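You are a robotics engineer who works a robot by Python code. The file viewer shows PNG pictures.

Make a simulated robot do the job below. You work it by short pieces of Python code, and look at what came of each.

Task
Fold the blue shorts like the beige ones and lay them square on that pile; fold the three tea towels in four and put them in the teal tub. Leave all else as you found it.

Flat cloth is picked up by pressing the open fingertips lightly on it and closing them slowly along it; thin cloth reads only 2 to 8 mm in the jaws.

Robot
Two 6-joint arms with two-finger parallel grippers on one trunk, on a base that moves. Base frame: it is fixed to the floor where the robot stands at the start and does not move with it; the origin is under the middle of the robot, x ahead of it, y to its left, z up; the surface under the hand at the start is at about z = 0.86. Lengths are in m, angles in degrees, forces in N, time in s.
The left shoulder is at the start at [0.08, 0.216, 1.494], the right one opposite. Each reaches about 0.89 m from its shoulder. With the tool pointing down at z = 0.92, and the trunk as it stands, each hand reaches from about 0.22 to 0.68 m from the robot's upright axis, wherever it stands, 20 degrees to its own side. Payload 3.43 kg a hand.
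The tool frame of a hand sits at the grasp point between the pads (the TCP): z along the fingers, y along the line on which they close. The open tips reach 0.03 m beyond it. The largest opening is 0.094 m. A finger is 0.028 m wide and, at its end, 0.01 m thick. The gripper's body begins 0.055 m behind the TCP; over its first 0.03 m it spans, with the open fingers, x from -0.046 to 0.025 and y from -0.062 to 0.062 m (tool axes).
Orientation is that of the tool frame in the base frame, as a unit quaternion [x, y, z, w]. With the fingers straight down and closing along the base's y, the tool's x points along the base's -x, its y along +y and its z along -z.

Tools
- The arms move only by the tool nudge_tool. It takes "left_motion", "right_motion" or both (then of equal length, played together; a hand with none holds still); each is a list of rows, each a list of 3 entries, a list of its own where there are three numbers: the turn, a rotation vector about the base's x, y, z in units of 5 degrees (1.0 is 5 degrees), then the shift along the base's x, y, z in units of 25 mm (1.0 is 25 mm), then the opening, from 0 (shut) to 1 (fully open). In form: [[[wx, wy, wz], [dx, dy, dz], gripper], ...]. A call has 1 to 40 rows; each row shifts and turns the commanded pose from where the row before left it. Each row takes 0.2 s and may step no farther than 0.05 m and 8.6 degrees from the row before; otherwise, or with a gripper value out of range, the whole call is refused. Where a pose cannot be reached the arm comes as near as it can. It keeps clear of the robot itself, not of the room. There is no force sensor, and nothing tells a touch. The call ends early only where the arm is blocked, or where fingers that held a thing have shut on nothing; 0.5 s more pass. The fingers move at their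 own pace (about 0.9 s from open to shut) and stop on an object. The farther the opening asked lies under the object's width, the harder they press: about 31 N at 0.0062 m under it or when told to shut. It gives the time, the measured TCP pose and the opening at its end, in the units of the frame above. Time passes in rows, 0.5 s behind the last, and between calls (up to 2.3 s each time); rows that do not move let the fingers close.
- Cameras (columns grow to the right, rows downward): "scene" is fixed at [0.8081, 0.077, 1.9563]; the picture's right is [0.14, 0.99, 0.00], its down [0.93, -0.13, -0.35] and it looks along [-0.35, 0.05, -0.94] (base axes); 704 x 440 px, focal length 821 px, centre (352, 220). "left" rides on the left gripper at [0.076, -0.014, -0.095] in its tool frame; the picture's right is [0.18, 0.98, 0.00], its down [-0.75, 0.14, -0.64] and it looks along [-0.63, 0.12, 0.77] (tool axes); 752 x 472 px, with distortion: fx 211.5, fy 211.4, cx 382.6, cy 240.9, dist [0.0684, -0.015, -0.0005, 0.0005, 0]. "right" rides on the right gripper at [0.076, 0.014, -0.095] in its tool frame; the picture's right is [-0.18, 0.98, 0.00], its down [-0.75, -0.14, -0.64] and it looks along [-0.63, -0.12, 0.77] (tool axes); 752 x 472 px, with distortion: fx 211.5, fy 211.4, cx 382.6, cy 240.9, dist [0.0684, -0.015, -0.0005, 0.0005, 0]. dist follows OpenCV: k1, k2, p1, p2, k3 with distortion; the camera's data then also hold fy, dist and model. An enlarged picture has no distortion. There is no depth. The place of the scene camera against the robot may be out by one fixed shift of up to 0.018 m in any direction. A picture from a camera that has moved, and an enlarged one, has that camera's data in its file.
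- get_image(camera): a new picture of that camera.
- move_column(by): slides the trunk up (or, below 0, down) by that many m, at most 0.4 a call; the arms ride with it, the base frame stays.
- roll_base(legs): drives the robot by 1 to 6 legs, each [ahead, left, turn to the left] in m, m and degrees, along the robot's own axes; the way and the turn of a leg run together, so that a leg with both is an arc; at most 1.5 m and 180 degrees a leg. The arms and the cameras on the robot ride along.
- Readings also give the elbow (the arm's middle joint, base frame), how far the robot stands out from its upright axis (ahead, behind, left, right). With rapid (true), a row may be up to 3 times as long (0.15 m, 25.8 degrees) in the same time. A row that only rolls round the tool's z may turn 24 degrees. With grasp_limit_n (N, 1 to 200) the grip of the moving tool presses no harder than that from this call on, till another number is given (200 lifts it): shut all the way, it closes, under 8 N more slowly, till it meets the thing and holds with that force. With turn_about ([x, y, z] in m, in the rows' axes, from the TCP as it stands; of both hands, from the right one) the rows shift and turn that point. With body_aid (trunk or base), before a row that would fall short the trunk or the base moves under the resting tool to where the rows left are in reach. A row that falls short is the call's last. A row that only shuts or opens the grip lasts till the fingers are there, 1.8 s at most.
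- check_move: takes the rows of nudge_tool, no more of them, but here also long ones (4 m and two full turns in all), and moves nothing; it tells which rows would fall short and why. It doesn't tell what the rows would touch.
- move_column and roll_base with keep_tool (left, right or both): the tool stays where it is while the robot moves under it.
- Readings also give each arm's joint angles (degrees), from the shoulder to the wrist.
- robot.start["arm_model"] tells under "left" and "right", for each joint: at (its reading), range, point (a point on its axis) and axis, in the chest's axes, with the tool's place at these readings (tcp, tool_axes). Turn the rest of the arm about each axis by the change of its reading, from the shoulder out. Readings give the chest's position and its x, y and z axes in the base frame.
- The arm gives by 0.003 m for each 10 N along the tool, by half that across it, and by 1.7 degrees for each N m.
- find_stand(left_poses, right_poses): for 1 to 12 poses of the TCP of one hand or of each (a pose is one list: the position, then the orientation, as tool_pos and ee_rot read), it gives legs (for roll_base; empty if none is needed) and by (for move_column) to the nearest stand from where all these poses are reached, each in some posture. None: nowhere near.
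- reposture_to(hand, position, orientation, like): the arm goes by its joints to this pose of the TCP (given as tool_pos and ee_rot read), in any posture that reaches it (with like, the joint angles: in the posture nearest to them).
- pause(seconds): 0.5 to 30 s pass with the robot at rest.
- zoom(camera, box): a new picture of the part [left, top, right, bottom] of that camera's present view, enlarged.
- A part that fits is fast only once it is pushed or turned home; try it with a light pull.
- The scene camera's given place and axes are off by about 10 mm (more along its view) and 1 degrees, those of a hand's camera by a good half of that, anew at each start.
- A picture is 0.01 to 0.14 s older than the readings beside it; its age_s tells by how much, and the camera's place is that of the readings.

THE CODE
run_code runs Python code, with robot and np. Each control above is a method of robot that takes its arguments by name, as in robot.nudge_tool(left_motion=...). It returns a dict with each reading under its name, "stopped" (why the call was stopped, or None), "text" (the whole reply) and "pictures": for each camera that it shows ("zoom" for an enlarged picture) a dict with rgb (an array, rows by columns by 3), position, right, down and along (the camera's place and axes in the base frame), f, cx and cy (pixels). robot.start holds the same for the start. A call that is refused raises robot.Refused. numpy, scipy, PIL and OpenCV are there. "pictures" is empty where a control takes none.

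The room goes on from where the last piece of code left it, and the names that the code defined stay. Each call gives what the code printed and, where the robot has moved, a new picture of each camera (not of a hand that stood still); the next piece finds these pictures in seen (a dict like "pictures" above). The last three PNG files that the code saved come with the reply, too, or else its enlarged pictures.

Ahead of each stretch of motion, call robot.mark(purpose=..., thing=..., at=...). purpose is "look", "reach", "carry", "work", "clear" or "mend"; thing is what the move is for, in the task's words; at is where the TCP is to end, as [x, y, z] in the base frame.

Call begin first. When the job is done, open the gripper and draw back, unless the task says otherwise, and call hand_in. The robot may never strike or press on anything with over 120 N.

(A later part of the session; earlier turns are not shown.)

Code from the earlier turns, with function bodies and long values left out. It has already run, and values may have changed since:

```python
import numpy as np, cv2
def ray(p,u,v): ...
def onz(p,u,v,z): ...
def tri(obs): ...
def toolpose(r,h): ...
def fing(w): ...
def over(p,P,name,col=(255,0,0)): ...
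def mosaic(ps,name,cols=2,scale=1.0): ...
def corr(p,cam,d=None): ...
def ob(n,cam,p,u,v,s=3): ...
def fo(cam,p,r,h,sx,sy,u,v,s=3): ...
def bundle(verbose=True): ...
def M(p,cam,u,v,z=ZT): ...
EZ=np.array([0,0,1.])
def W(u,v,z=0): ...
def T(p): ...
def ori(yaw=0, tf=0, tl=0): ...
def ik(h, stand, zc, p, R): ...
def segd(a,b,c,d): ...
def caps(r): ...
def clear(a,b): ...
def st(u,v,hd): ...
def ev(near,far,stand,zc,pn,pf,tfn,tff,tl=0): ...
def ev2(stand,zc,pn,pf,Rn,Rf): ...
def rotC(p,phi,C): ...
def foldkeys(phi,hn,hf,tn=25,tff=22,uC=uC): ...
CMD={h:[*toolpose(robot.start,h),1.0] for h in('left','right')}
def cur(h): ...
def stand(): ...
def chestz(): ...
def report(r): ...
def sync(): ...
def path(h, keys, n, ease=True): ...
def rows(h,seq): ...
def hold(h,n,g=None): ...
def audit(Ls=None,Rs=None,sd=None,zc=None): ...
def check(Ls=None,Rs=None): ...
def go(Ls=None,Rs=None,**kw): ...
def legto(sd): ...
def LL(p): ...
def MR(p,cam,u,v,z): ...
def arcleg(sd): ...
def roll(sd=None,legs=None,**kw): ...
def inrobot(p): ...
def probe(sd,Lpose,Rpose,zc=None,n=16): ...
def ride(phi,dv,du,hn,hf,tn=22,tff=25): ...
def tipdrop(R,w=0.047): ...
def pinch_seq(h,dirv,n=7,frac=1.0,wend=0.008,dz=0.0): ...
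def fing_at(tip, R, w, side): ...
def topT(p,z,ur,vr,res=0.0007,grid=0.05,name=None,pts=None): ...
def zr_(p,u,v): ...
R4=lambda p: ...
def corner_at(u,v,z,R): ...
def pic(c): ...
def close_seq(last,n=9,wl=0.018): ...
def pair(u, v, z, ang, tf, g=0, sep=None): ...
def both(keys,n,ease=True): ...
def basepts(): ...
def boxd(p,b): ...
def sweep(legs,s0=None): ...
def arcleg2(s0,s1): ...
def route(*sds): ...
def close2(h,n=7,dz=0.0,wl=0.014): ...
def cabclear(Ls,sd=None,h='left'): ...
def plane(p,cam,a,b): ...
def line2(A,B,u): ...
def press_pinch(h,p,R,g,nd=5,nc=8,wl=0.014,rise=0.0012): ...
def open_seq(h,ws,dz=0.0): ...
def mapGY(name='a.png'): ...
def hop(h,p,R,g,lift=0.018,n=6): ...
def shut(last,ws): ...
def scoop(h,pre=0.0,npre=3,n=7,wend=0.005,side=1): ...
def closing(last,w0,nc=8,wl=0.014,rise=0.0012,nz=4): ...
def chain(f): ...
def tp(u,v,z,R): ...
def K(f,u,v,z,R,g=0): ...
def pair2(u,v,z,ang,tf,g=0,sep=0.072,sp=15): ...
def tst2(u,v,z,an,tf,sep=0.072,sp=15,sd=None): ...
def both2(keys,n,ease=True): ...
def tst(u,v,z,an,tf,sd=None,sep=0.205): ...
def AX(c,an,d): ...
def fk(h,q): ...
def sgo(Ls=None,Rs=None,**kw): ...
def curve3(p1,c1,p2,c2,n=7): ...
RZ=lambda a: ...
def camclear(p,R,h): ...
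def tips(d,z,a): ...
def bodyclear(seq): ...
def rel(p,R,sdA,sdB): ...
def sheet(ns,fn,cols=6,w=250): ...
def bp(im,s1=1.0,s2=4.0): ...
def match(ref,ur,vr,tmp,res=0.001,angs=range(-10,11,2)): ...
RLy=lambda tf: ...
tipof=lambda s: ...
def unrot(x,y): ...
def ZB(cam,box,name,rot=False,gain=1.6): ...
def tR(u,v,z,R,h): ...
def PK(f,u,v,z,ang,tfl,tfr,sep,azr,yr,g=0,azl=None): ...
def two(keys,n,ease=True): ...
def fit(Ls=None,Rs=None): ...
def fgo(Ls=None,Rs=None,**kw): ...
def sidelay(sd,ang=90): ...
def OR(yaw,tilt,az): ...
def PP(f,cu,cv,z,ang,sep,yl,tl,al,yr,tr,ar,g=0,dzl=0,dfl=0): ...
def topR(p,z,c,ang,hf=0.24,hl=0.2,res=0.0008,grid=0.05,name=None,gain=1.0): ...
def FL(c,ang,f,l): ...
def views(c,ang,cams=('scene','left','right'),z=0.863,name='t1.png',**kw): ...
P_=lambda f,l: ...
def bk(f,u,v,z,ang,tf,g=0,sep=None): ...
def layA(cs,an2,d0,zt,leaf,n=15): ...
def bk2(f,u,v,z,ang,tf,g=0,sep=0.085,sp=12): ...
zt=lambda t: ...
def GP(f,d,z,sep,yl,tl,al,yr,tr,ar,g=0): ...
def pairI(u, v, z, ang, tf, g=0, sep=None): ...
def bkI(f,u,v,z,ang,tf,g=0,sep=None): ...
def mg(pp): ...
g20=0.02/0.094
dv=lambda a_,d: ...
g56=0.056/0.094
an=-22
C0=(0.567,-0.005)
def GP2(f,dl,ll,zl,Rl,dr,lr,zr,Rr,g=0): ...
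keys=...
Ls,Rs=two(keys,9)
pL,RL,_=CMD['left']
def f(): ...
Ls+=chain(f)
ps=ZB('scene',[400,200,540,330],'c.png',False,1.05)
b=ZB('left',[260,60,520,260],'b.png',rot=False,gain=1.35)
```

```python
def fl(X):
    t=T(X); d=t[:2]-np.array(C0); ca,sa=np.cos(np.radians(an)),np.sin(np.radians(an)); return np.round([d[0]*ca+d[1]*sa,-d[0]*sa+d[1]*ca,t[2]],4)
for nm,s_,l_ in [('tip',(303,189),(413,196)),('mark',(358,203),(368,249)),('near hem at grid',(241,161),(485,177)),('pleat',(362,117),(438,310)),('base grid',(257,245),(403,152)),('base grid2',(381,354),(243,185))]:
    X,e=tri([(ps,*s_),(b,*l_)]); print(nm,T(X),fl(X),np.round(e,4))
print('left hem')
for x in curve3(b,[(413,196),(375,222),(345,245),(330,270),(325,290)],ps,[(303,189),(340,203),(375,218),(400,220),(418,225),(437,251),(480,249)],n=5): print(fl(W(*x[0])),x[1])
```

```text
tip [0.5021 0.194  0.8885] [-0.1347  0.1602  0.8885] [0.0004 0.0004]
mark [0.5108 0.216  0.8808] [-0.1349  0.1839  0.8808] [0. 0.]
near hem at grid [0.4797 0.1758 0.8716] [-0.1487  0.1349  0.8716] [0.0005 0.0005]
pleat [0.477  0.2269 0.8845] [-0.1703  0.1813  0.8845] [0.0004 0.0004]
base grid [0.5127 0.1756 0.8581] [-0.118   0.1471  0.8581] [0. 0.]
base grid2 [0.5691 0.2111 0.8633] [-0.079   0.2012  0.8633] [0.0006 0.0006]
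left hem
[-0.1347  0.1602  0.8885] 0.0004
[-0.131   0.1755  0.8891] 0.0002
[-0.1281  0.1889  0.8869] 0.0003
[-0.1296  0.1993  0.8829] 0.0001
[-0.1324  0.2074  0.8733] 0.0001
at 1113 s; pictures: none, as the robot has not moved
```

```python
RL=OR(an+90,4,-60); g36=0.036/0.094
Ls=path('left',[K(0.62,*FL(C0,an,-0.135,0.171),0.905,RL,g36),K(1,*FL(C0,an,-0.136,0.171),0.871,RL,g36)],9)
Ls+=[(Ls[-1][0],RL,w/0.094) for w in(0.028,0.02,0.012,0,0,0)]
audit(Ls,None)
robot.mark(purpose='mend',thing='white checked tea towel: its turned corner',at=LL(Ls[-1][0]))
r=fgo(Ls,None)
b=ZB('left',[310,110,490,250],'b.png',rot=True,gain=1.35)
```

```text
margin L,R [16.1 30.9] at [2 0] clear 0.186 at 8 elbow z 1.129
   left max step 14.0 mm 9.5 deg
t 1119.3 stopped: None | stand [ 0.1253 -0.0012] 0.2 zc 1.4918
   left [0.5044 0.2063 0.9036] w 0.0044 err mm [0.5 0.  2.7] 0.3 q [-0.6, -9.8, 0.0, 102.8, 3.3, -91.1, 68.8]
   right [ 0.3574 -0.0959  0.9051] w 0.006 err mm [-0.3 -0.8  0.3] 0.3 q [-52.2, -30.3, 0.0, 116.6, -14.6, -80.5, -16.2]
at 1120 s; pictures: scene, left, b.png
```

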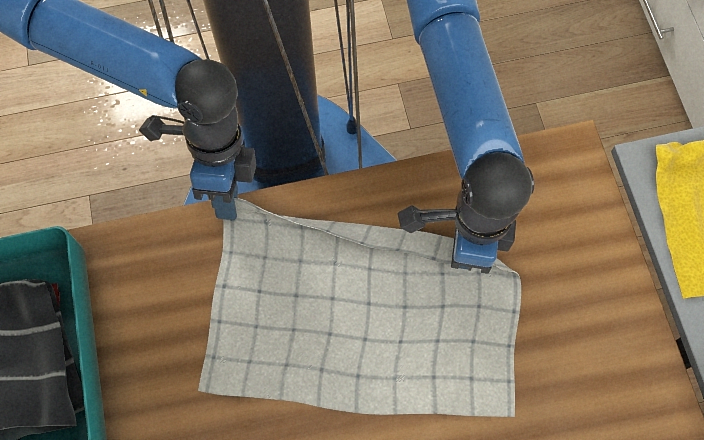

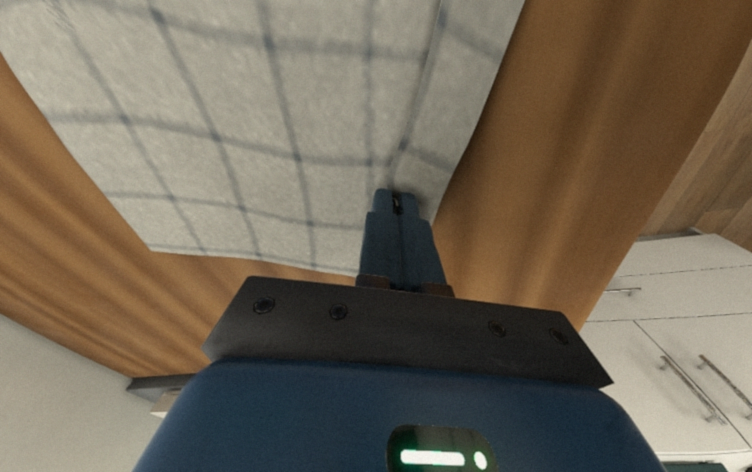

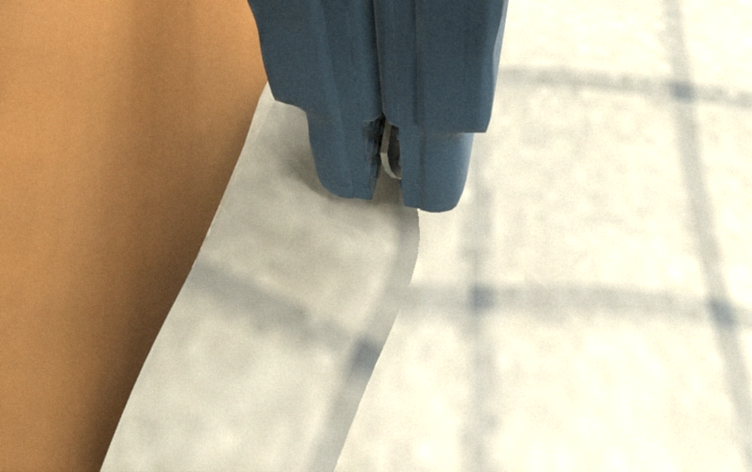

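```python
Ls=path('left',[K(0.4,*FL(C0,an,-0.16,0.185),0.905,OR(an+90,8,-50)),K(0.75,*FL(C0,an,-0.195,0.203),0.897,OR(an+92,15,-45)),K(1,*FL(C0,an,-0.212,0.208),0.878,OR(an+94,20,-45))],11)
audit(Ls,None); print(np.linalg.norm(tipof(Ls[-1])-tipof(CMD['right'])))
robot.mark(purpose='mend',thing='white checked tea towel: draw its corner flat',at=LL(Ls[-1][0]))
r=fgo(Ls,None)
ps=ZB('scene',[190,170,540,430],'c.png',False,1.05)
b=ZB('left',[280,60,520,260],'b.png',rot=True,gain=1.35)
```

```text
margin L,R [21.2 30.9] at [3 0] clear 0.187 at 0 elbow z 1.129
   left max step 15.3 mm 2.6 deg
0.3738515748261601
Traceback (most recent call last):
  File "code394", line 5, in <module>
    r=fgo(Ls,None)
  File "code241", line 17, in fgo
    a,b=fit(Ls,Rs); return _sgo(a,b,**kw)
                           ~~~~^^^^^^^^^^
  File "code125", line 6, in sgo
    if 'every row is in reach' not in t: raise RuntimeError(t[:600])
                                         ^^^^^^^^^^^^^^^^^^^^^^^^^^^
RuntimeError: left hand would fall short: row 10, 11 (row 10: the arm would meet the robot's body; short by 0.007 m and 1.0 degrees; no clear posture reaches the last pose from here; it does with the base 0.0 m ahead and 0.1 to the left; it does with the tool turned by [-14.0, 3.0, -4.0] degrees about the base axes; with body_aid the robot looks for a place from which the rows are in reach)
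at 1121 s; pictures: scene
```

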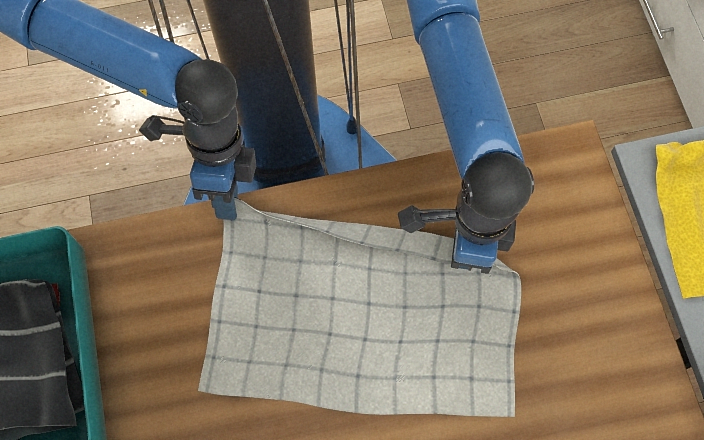

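```python
Ls=path('left',[K(0.4,*FL(C0,an,-0.16,0.185),0.905,OR(an+90,6,-30)),K(0.75,*FL(C0,an,-0.195,0.203),0.897,OR(an+92,8,-15)),K(1,*FL(C0,an,-0.210,0.208),0.877,OR(an+94,8,-10))],11)
audit(Ls,None); print(np.linalg.norm(tipof(Ls[-1])-tipof(CMD['right'])))
r=fgo(Ls,None)
ps=ZB('scene',[190,170,540,430],'c.png',False,1.05)
b=ZB('left',[280,60,520,260],'b.png',rot=True,gain=1.35)
```

```text
margin L,R [21.7 30.9] at [3 0] clear 0.186 at 0 elbow z 1.129
   left max step 14.2 mm 1.2 deg
0.3735317924889393
t 1127.3 stopped: None | stand [ 0.1253 -0.0012] 0.2 zc 1.4918
   left [0.4465 0.2671 0.9075] w 0.0021 err mm [ 0.4 -0.1  0.8] 0.3 q [13.3, -21.2, 0.0, 112.5, 3.2, -84.3, 58.6]
   right [ 0.3581 -0.0948  0.9053] w 0.0062 err mm [0.2 0.4 0.5] 0.4 q [-52.3, -30.3, 0.0, 116.6, -14.6, -80.4, -16.2]
at 1129 s; pictures: scene, left, c.png, b.png
```

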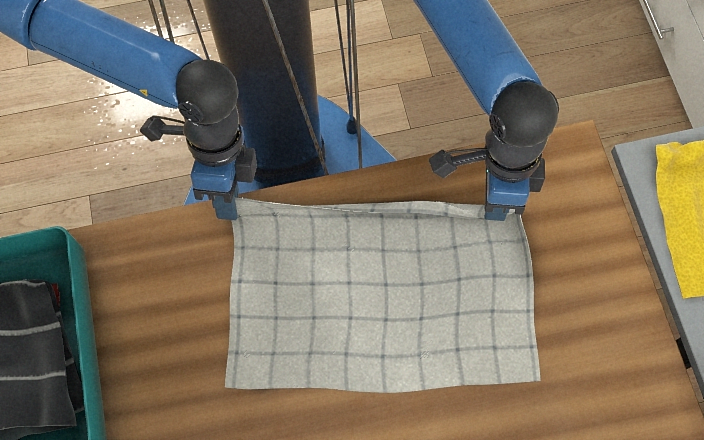

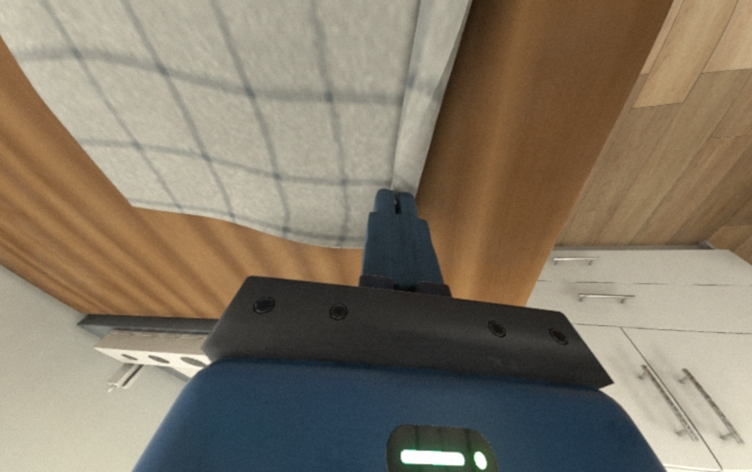

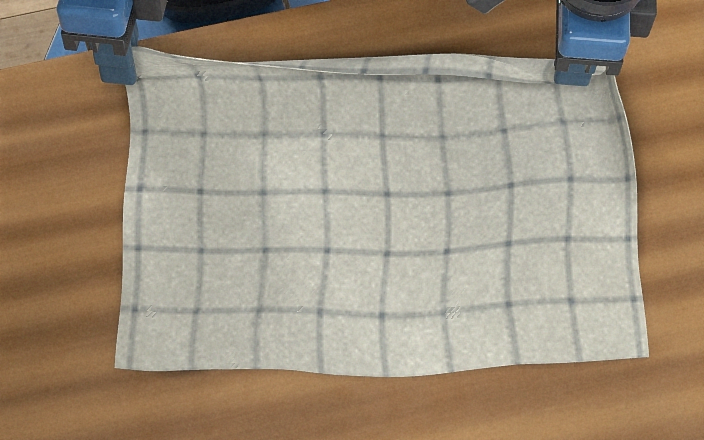

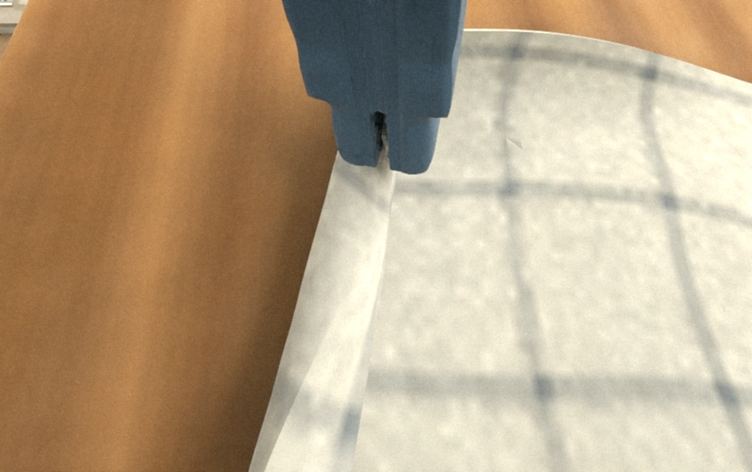

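```python
psf=corr(pic('scene'),'scene')
A_=T(onz(psf,226,387,0.862)); B_=T(onz(psf,540,381,0.862)); print(A_,B_,np.linalg.norm(A_-B_),np.degrees(np.arctan2(B_[1]-A_[1],B_[0]-A_[0]))-90)
an=-13; C0=tuple(np.array(AX((A_[:2]+B_[:2])/2,an,-0.14))); print(C0)
ps=ZB('scene',[215,180,545,260],'c.png',False,1.05)
topR(ps,0.865,C0,an,hf=0.19,hl=0.24,res=0.0004,grid=0.025,name='t1.png')
print(fl(tipof(CMD['left'])),fl(tipof(CMD['right'])))
```

```text
[ 0.6036 -0.1428  0.862 ] [0.6868 0.2625 0.862 ] 0.4137515317192191 -11.60052335622808
(np.float64(0.5087881909300671), np.float64(0.0913431476081411))
[-0.0965  0.1575  0.877 ] [-0.0969 -0.216   0.876 ]
at 1132 s; pictures: c.png, t1.png
```

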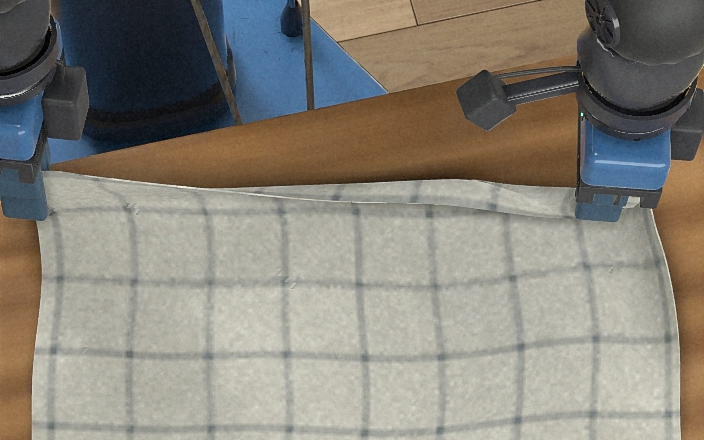

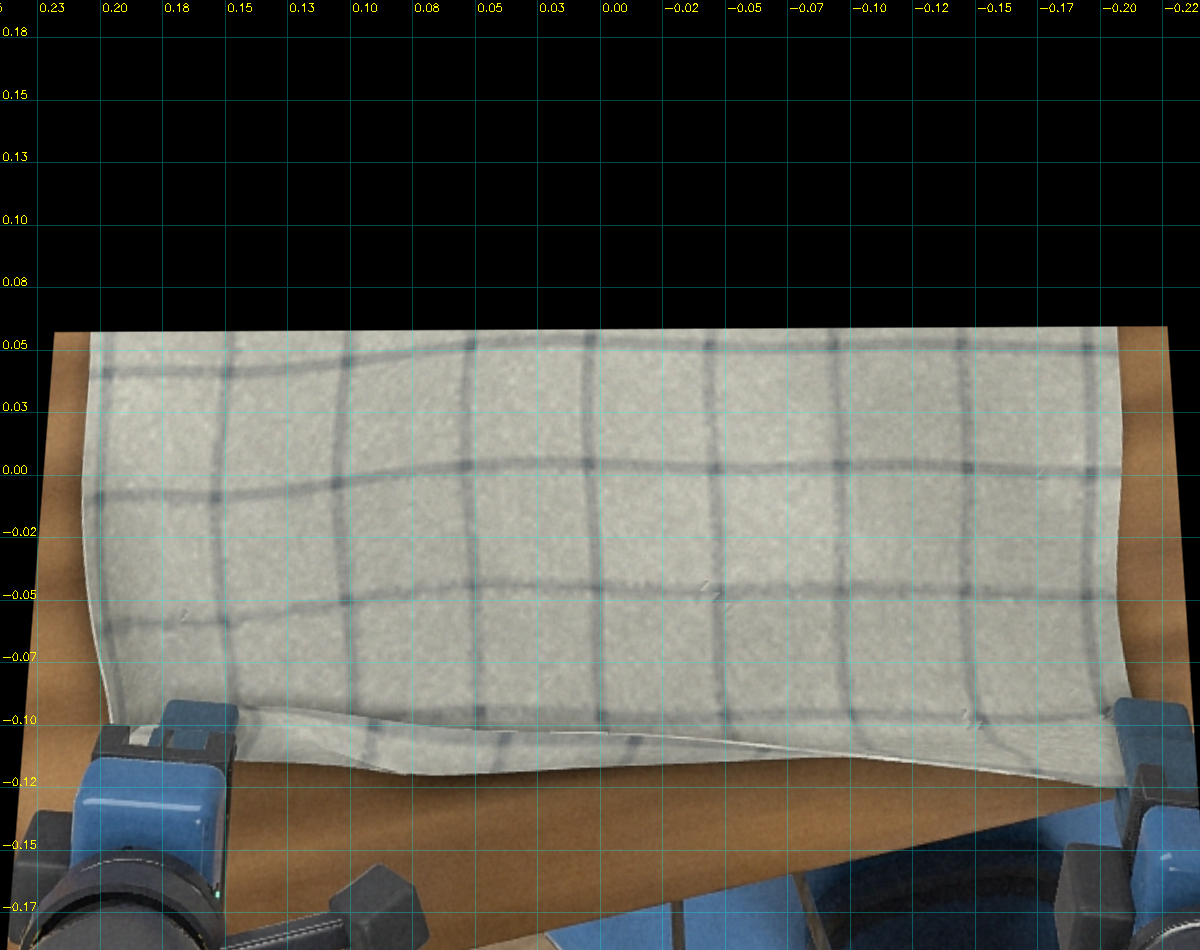

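```python
pR,RR,_=CMD['right']
Rs=[(pR-EZ*0.002,RR,0.14),(pR-EZ*0.005,RR,g20)]
def f():
    CMD['right']=list(Rs[-1])
    a_=path('right',[K(1,*FL(C0,an,-0.125,-0.216),0.869,OR(72,6,-13),g20)],4); CMD['right']=list(a_[-1])
    Rp=OR(an+90,0,0)
    return a_+path('right',[K(0.25,*FL(C0,an,-0.122,-0.216),0.91,OR(74,4,-13),0.3),K(0.7,*FL(C0,an,-0.02,-0.17),0.905,Rp,g56),K(1,*FL(C0,an,-0.008,-0.165),0.878,Rp,g56)],11)
Rs+=chain(f); audit(None,Rs); print(min(ik('right',stand(),chestz(),p,R)['q'][0] for p,R,g in Rs))
robot.mark(purpose='reach',thing='white checked tea towel: let go, then its middle line',at=LL(Rs[-1][0]))
r=fgo(None,Rs)
views(C0,an,cams=('scene','right'),hf=0.19,hl=0.26,res=0.0007,gain=1.0,grid=0.025)
```

```text
margin L,R [31.2 16.4] at [ 0 12] clear 0.183 at 15 elbow z 1.128
   right max step 39.4 mm 3.0 deg
-54.17024776291503
t 1136.9 stopped: None | stand [ 0.1253 -0.0012] 0.2 zc 1.4918
   left [0.4463 0.2677 0.9072] w 0.0021 err mm [0.1 0.5 0.5] 0.5 q [13.2, -21.3, 0.0, 112.5, 2.9, -84.2, 58.6]
   right [ 0.464  -0.0681  0.9086] w 0.0543 err mm [ 0.1 -0.5  0.6] 0.2 q [-28.7, -9.4, 0.0, 103.4, 0.0, -94.3, -48.2]
at 1137 s; pictures: scene, right, t1.png
```

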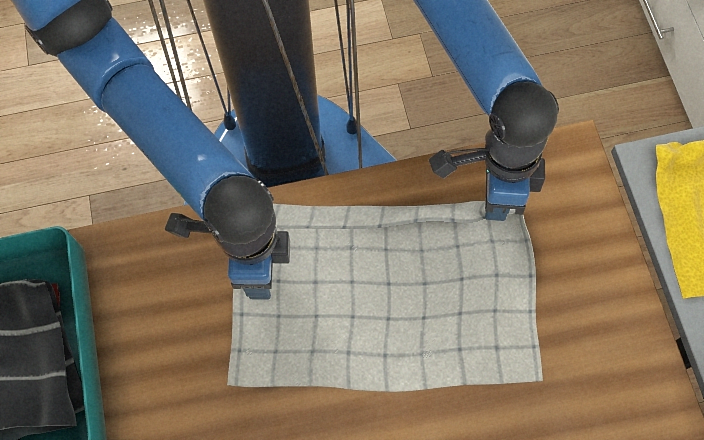

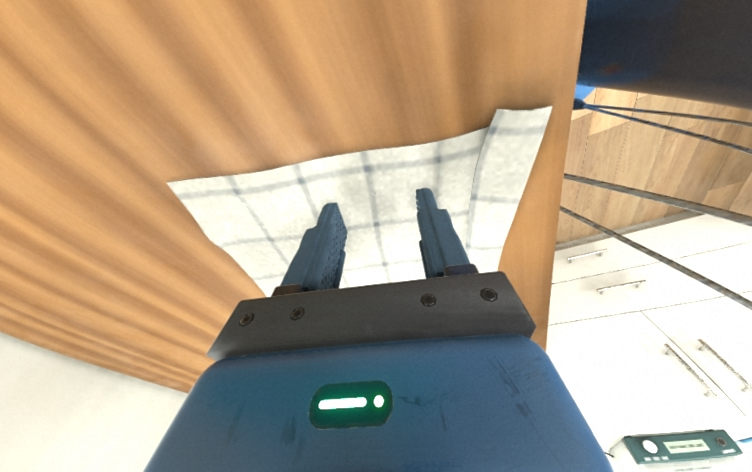

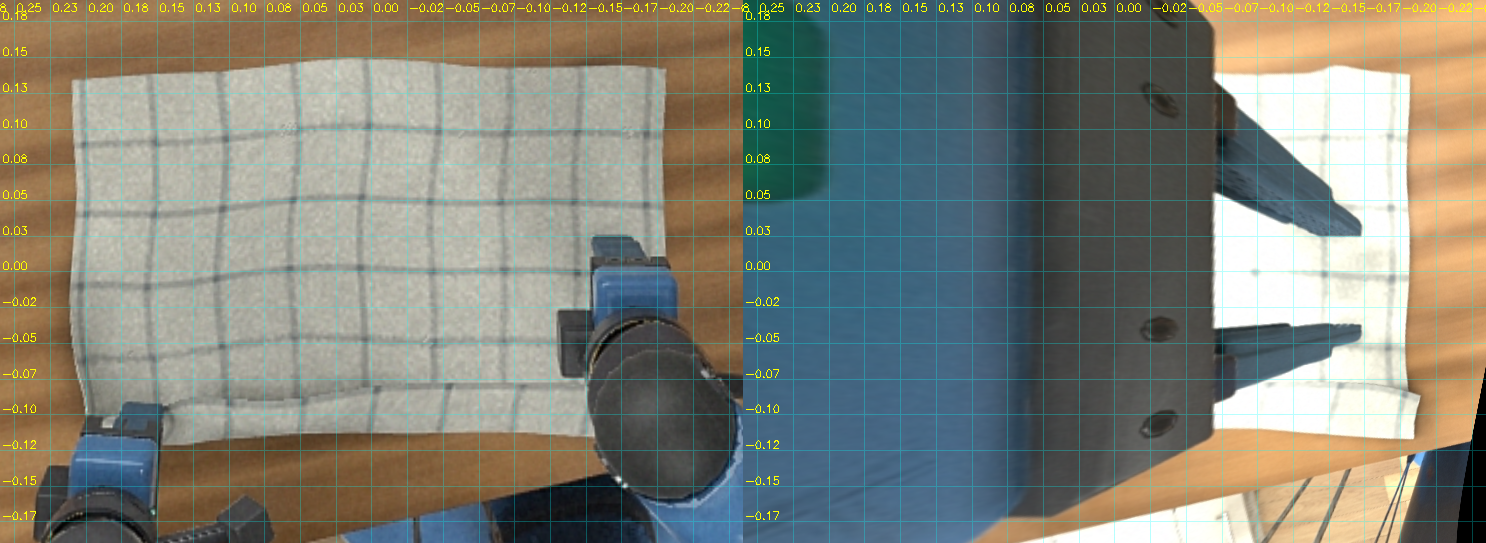

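```python
a=ZB('right',[440,90,580,280],'a.png',rot=False,gain=0.8)
ps=ZB('scene',[270,185,545,260],'c.png',False,1.05)
b=ZB('left',[330,0,520,230],'b.png',rot=True,gain=1.35)
```

```text
at 1137 s; pictures: a.png, c.png, b.png
```

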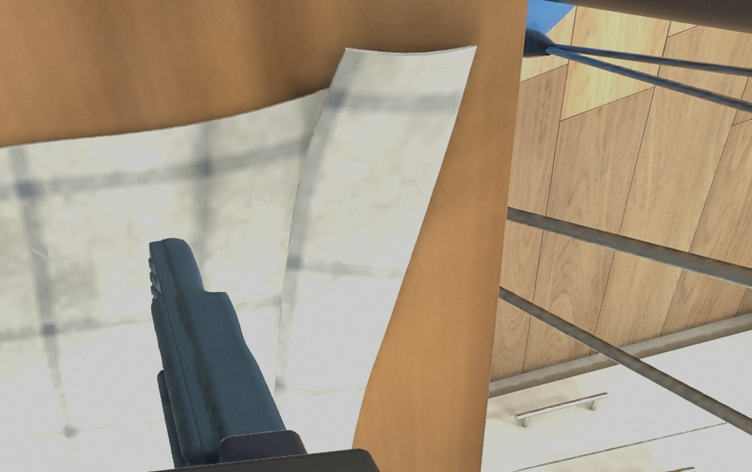

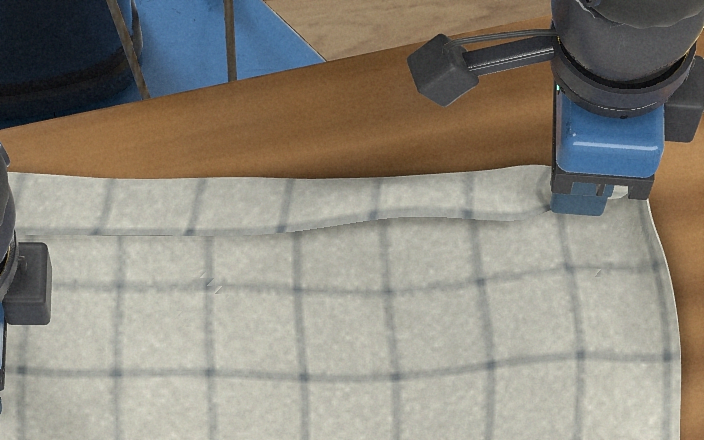

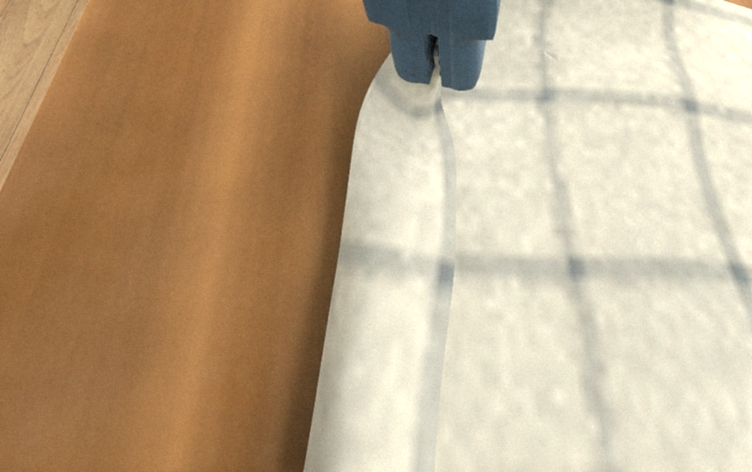

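```python
Rp=OR(an+90,0,0); g44=0.044/0.094
Rs=path('right',[K(0.6,*FL(C0,an,-0.038,-0.163),0.872,Rp,g44),K(1,*FL(C0,an,-0.038,-0.163),0.8590,Rp,g44)],5)
Ls=[tuple(CMD['left'])]*5+path('left',[K(0.35,*FL(C0,an,-0.105,0.178),0.925,OR(an+90,6,10)),K(0.68,*FL(C0,an,-0.138,0.183),0.912,OR(an+88,8,30)),K(1,*FL(C0,an,-0.152,0.187),0.873,OR(an+86,8,40))],13)
Rs+=[Rs[-1]]*13
audit(Ls,Rs)
robot.mark(purpose='mend',thing='white checked tea towel: open its turned hem',at=LL(Ls[-1][0]))
r=fgo(Ls,Rs)
views(C0,an,cams=('scene','right'),hf=0.19,hl=0.26,res=0.0007,gain=1.0,grid=0.025)
```

```text
margin L,R [20.8 21.3] at [9 0] clear 0.174 at 4 elbow z 1.129
   left max step 13.2 mm 1.5 deg
   right max step 13.4 mm 0.0 deg
Traceback (most recent call last):
  File "code399", line 8, in <module>
    r=fgo(Ls,Rs)
  File "code241", line 17, in fgo
    a,b=fit(Ls,Rs); return _sgo(a,b,**kw)
                           ~~~~^^^^^^^^^^
  File "code125", line 6, in sgo
    if 'every row is in reach' not in t: raise RuntimeError(t[:600])
                                         ^^^^^^^^^^^^^^^^^^^^^^^^^^^
RuntimeError: left hand would fall short: row 16, 17, 18 (row 16: the arm would meet the robot's body; short by 0.01 m and 1.0 degrees; the last pose is in reach with the trunk moved by -0.15 m; with body_aid the robot looks for a place from which the rows are in reach)
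at 1137 s; pictures: scene
```

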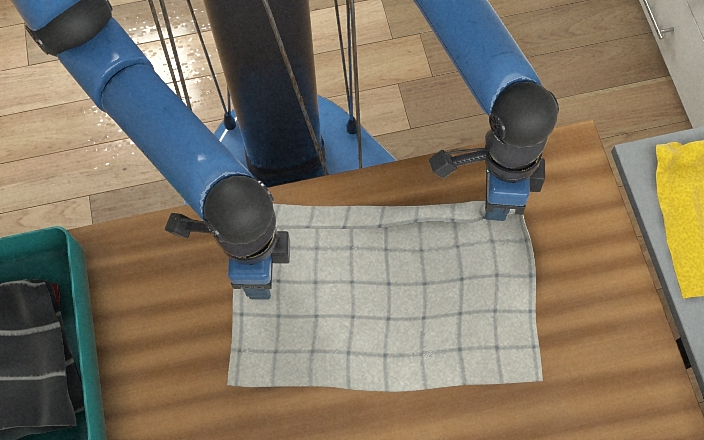

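```python
for tl,az in((0,0),(10,90),(15,110),(10,150),(18,80)):
    L_=[tuple(CMD['left'])]*5+path('left',[K(0.35,*FL(C0,an,-0.105,0.178),0.925,OR(an+90,6,40 if tl else 0)),K(0.68,*FL(C0,an,-0.138,0.183),0.912,OR(an+88,tl*0.8,az)),K(1,*FL(C0,an,-0.152,0.187),0.873,OR(an+86,tl,az))],13)
    x,y=fit(L_,Rs); t=robot.check_move(left_motion=rows('left',x),right_motion=rows('right',y))['text']
    print(tl,az,np.round(ik('left',stand(),chestz(),*L_[-1][:2])['q']),t[:110].replace('\n',' '))
```

```text
0 0 [ 25. -22.   0. 112.  -0. -91.  48.] every row is in reach
10 90 [ 15. -24.   0. 113. -10. -87.  59.] every row is in reach
15 110 [  9. -21.   0. 110. -15. -92.  63.] every row is in reach
10 150 [ 17. -17.   0. 109.  -7. -98.  55.] every row is in reach
18 80 [  6. -26.   0. 113. -17. -82.  68.] every row is in reach
at 1137 s; pictures: scene
```

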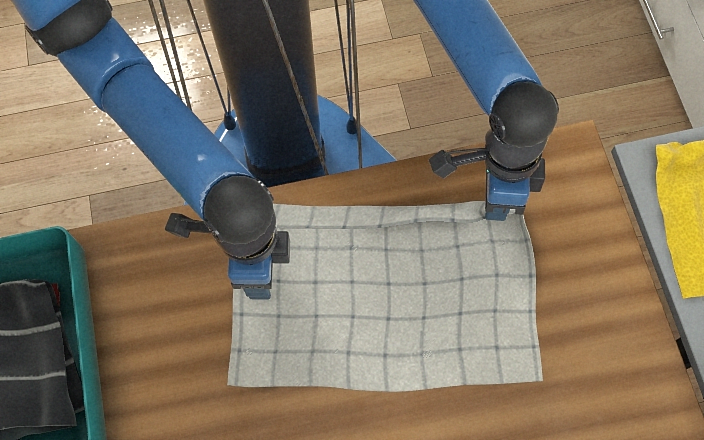

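```python
Ls=[tuple(CMD['left'])]*5+path('left',[K(0.35,*FL(C0,an,-0.105,0.178),0.925,OR(an+90,5,20)),K(0.68,*FL(C0,an,-0.138,0.183),0.912,OR(an+88,4,80)),K(1,*FL(C0,an,-0.152,0.187),0.873,OR(an+86,5,90))],13)
robot.mark(purpose='mend',thing='white checked tea towel: open its turned hem',at=LL(Ls[-1][0]))
r=fgo(Ls,Rs)
views(C0,an,cams=('scene','right'),hf=0.19,hl=0.26,res=0.0007,gain=1.0,grid=0.025)
```

```text
t 1140.7 stopped: None | stand [ 0.1253 -0.0012] 0.2 zc 1.4918
   left [0.4031 0.3045 0.9053] w 0.0021 err mm [ 0.4 -0.6  2.4] 0.5 q [18.5, -22.9, 0.0, 113.4, -4.4, -89.1, 54.8]
   right [ 0.4355 -0.0577  0.8915] w 0.0442 err mm [0.2 1.3 2.5] 0.1 q [-33.3, -12.2, 0.0, 102.9, 0.1, -90.7, -43.7]
at 1141 s; pictures: scene, right, left, t1.png
```

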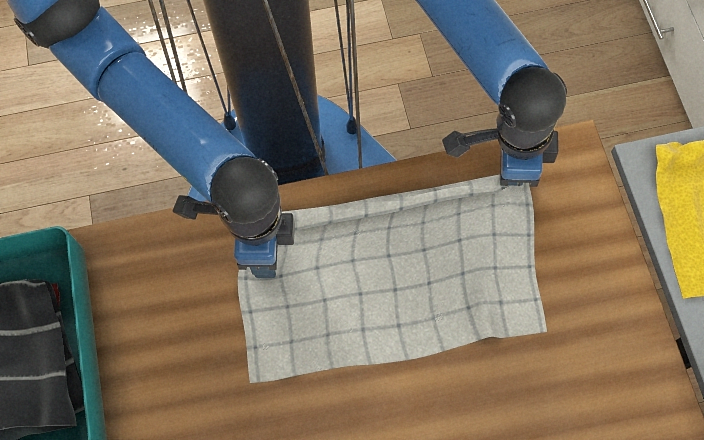

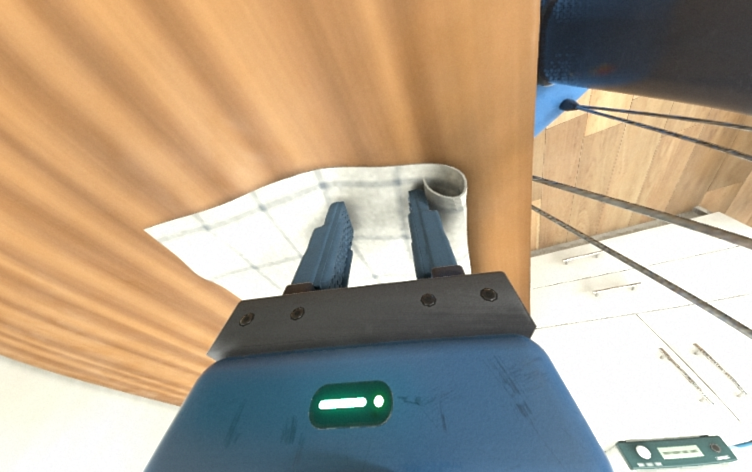

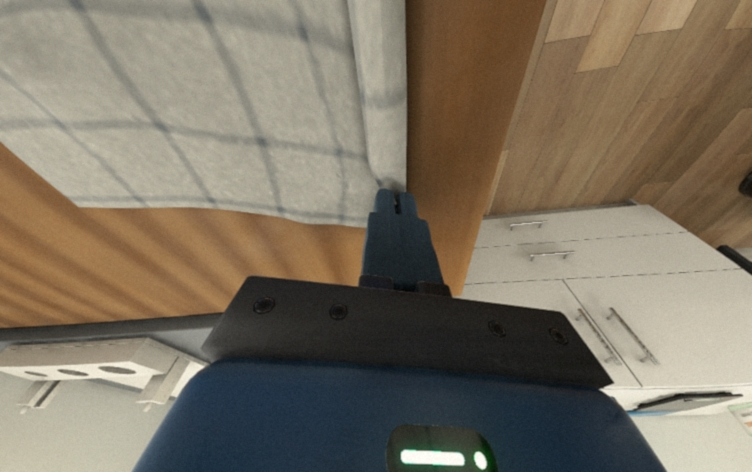

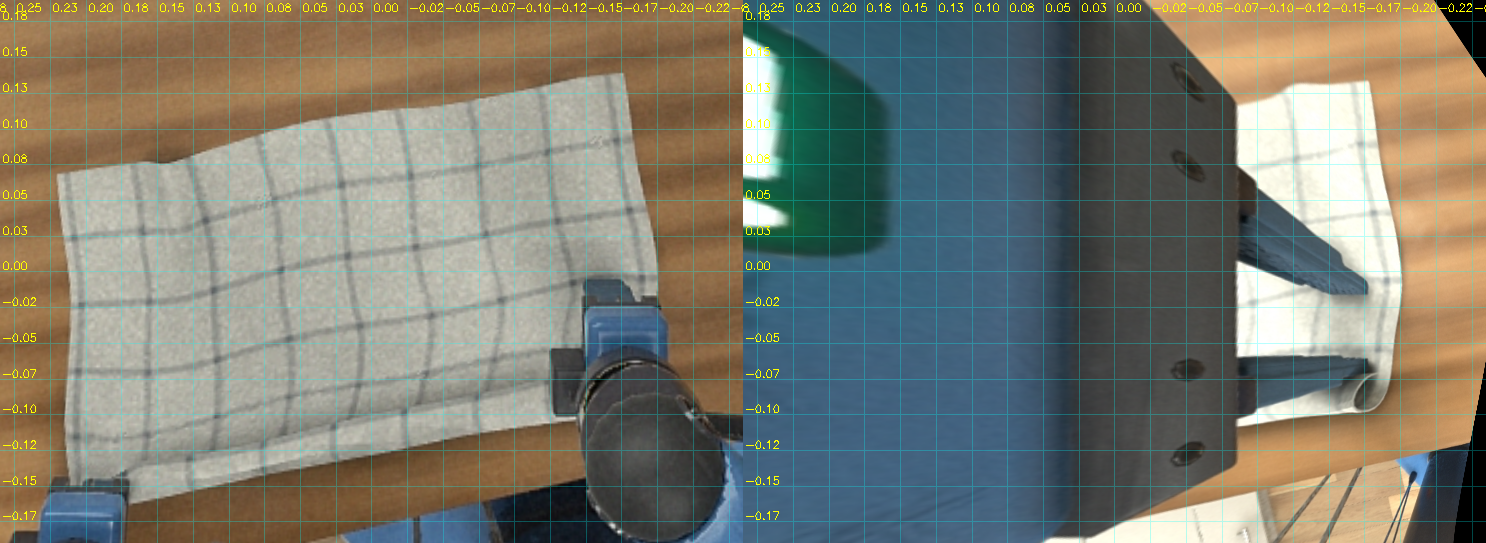

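```python
an=-2.5; C0=(0.50,0.13)
ps=ZB('scene',[230,160,560,390],'c.png',False,1.05)
topR(ps,0.868,C0,an,hf=0.18,hl=0.25,res=0.0004,grid=0.025,name='t1.png')
a=ZB('right',[380,140,500,290],'a.png',rot=True,gain=0.8)
print(fl(tipof(CMD['left'])),fl(tipof(CMD['right'])))
```

```text
[-0.105   0.1733  0.873 ] [-0.0566 -0.1916  0.859 ]
at 1141 s; pictures: c.png, t1.png, a.png
```

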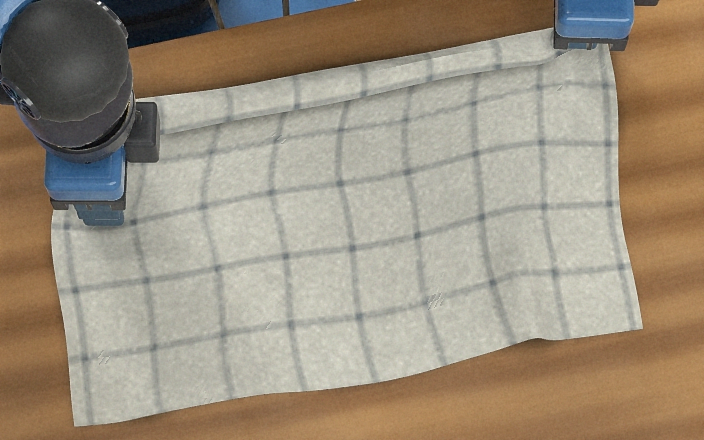

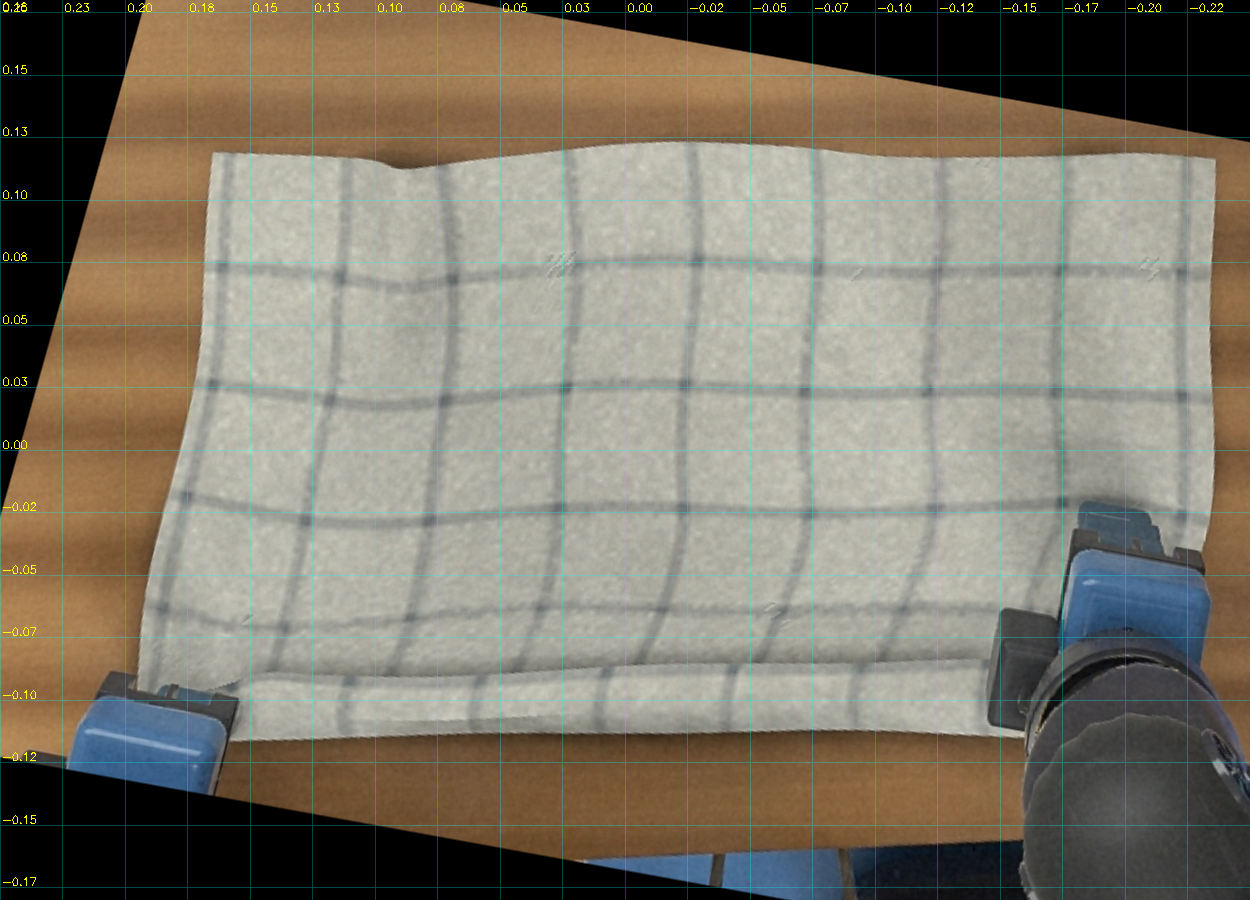

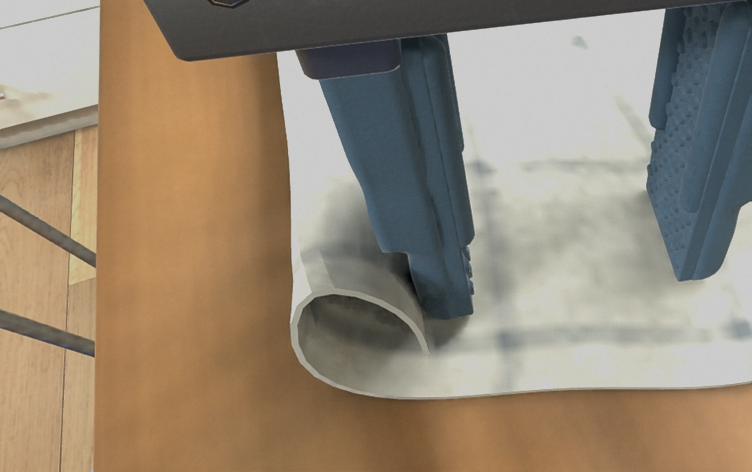

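```python
Rp=OR(an+90,0,0)
Rs=path('right',[K(0.35,*FL(C0,an,-0.052,-0.18),0.875,OR(an+85,0,0),0.3),K(0.75,*FL(C0,an,-0.058,-0.14),0.874,Rp,0.09),K(1,*FL(C0,an,-0.060,-0.135),0.866,Rp,0.09)],7)
audit(None,Rs)
robot.mark(purpose='mend',thing='white checked tea towel: iron its curled hem',at=LL(Rs[-1][0]))
r=fgo(None,Rs)
ps=ZB('scene',[230,160,560,390],'c.png',False,1.05)
topR(ps,0.868,C0,an,hf=0.18,hl=0.25,res=0.0004,grid=0.025,name='t1.png')
a=ZB('right',[340,90,520,280],'a.png',rot=True,gain=0.8)
```

```text
margin L,R [26.6 21.7] at [0 3] clear 0.149 at 6 elbow z 1.128
   right max step 21.6 mm 2.8 deg
t 1142.8 stopped: None | stand [ 0.1253 -0.0012] 0.2 zc 1.4918
   left [0.4032 0.3057 0.9048] w 0.0021 err mm [0.3 0.6 1.9] 0.3 q [18.4, -23.0, 0.0, 113.4, -4.9, -88.8, 54.8]
   right [ 0.4338 -0.0024  0.8962] w 0.0083 err mm [-0.3 -0.2  0.2] 0.5 q [-42.3, -7.0, 0.0, 99.0, -0.3, -92.3, -45.3]
at 1143 s; pictures: scene, right, c.png, t1.png, a.png
```

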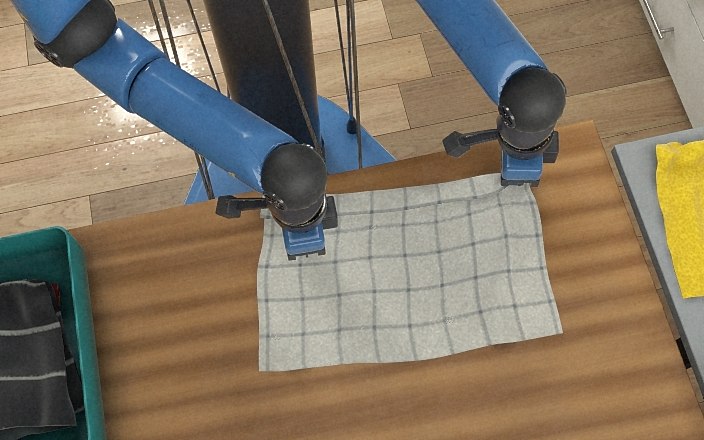

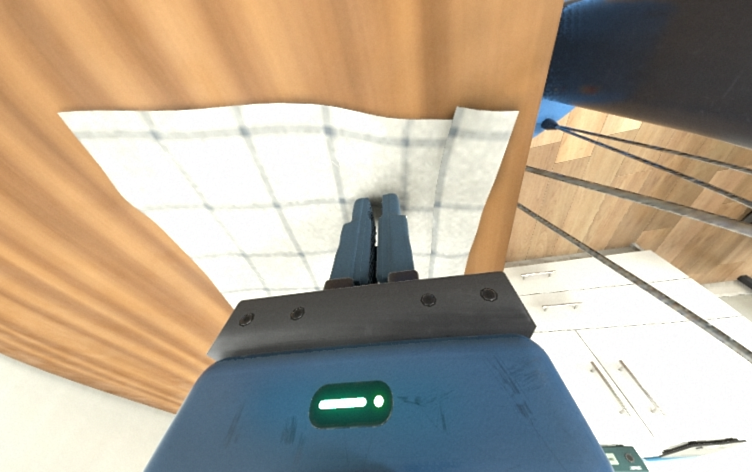

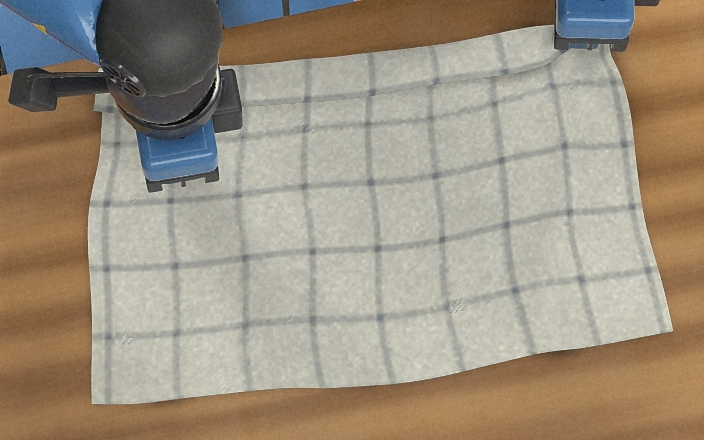

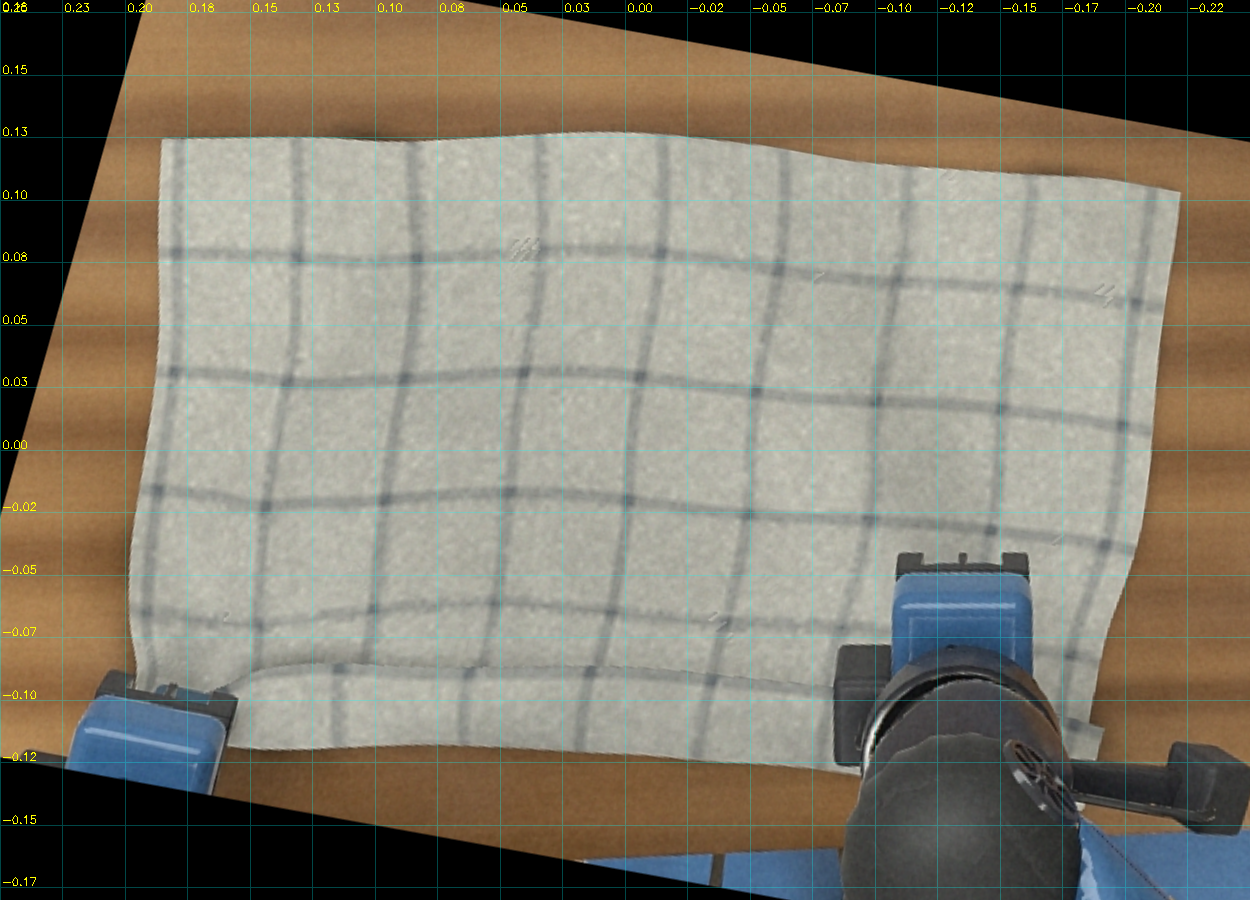

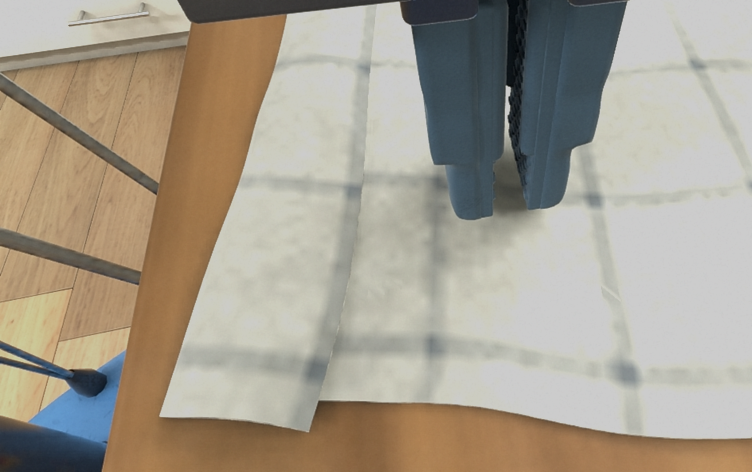

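```python
def trick(ff,l,fn,h,press=0.8592):
    s=max(np.hypot(ff-fn,h),0.011); t=np.degrees(np.arctan2(h,ff-fn)); w=min(s-0.01,0.094)
    R=OR(an+90,-t,an); fc=ff-s/2*np.cos(np.radians(t)); zc_=press+0.005*np.sin(np.radians(t))+s/2*np.sin(np.radians(t))
    return (tp(*FL(C0,an,fc,l),zc_,R),R,w/0.094)
k=trick(-0.066,-0.135,-0.084,0.0008)
Rs=path('right',[(1,*k)],3)
RL=CMD['left'][1]
Ls=[tuple(CMD['left'])]*3+path('left',[K(1,*FL(C0,an,-0.108,0.190),0.892,RL)],5)
Rs+=[Rs[-1]]*5
audit(Ls,Rs)
r=fgo(Ls,Rs)
ps=ZB('scene',[230,160,560,390],'c.png',False,1.05)
a=ZB('right',[340,90,520,280],'a.png',rot=True,gain=0.8)
```

```text
margin L,R [23.4 22.6] at [7 2] clear 0.147 at 2 elbow z 1.128
   left max step 6.3 mm 0.0 deg
   right max step 6.1 mm 1.0 deg
t 1144.7 stopped: None | stand [ 0.1253 -0.0012] 0.2 zc 1.4918
   left [0.4007 0.3218 0.9231] w 0.0021 err mm [ 0.3 -0.1  1.2] 0.3 q [22.8, -22.7, 0.0, 116.5, -4.6, -91.9, 50.1]
   right [ 0.421  -0.001   0.8919] w 0.0083 err mm [0.4 0.7 2.1] 0.3 q [-42.8, -7.4, 0.0, 98.5, 1.7, -93.1, -44.7]
at 1145 s; pictures: scene, right, left, c.png, a.png
```

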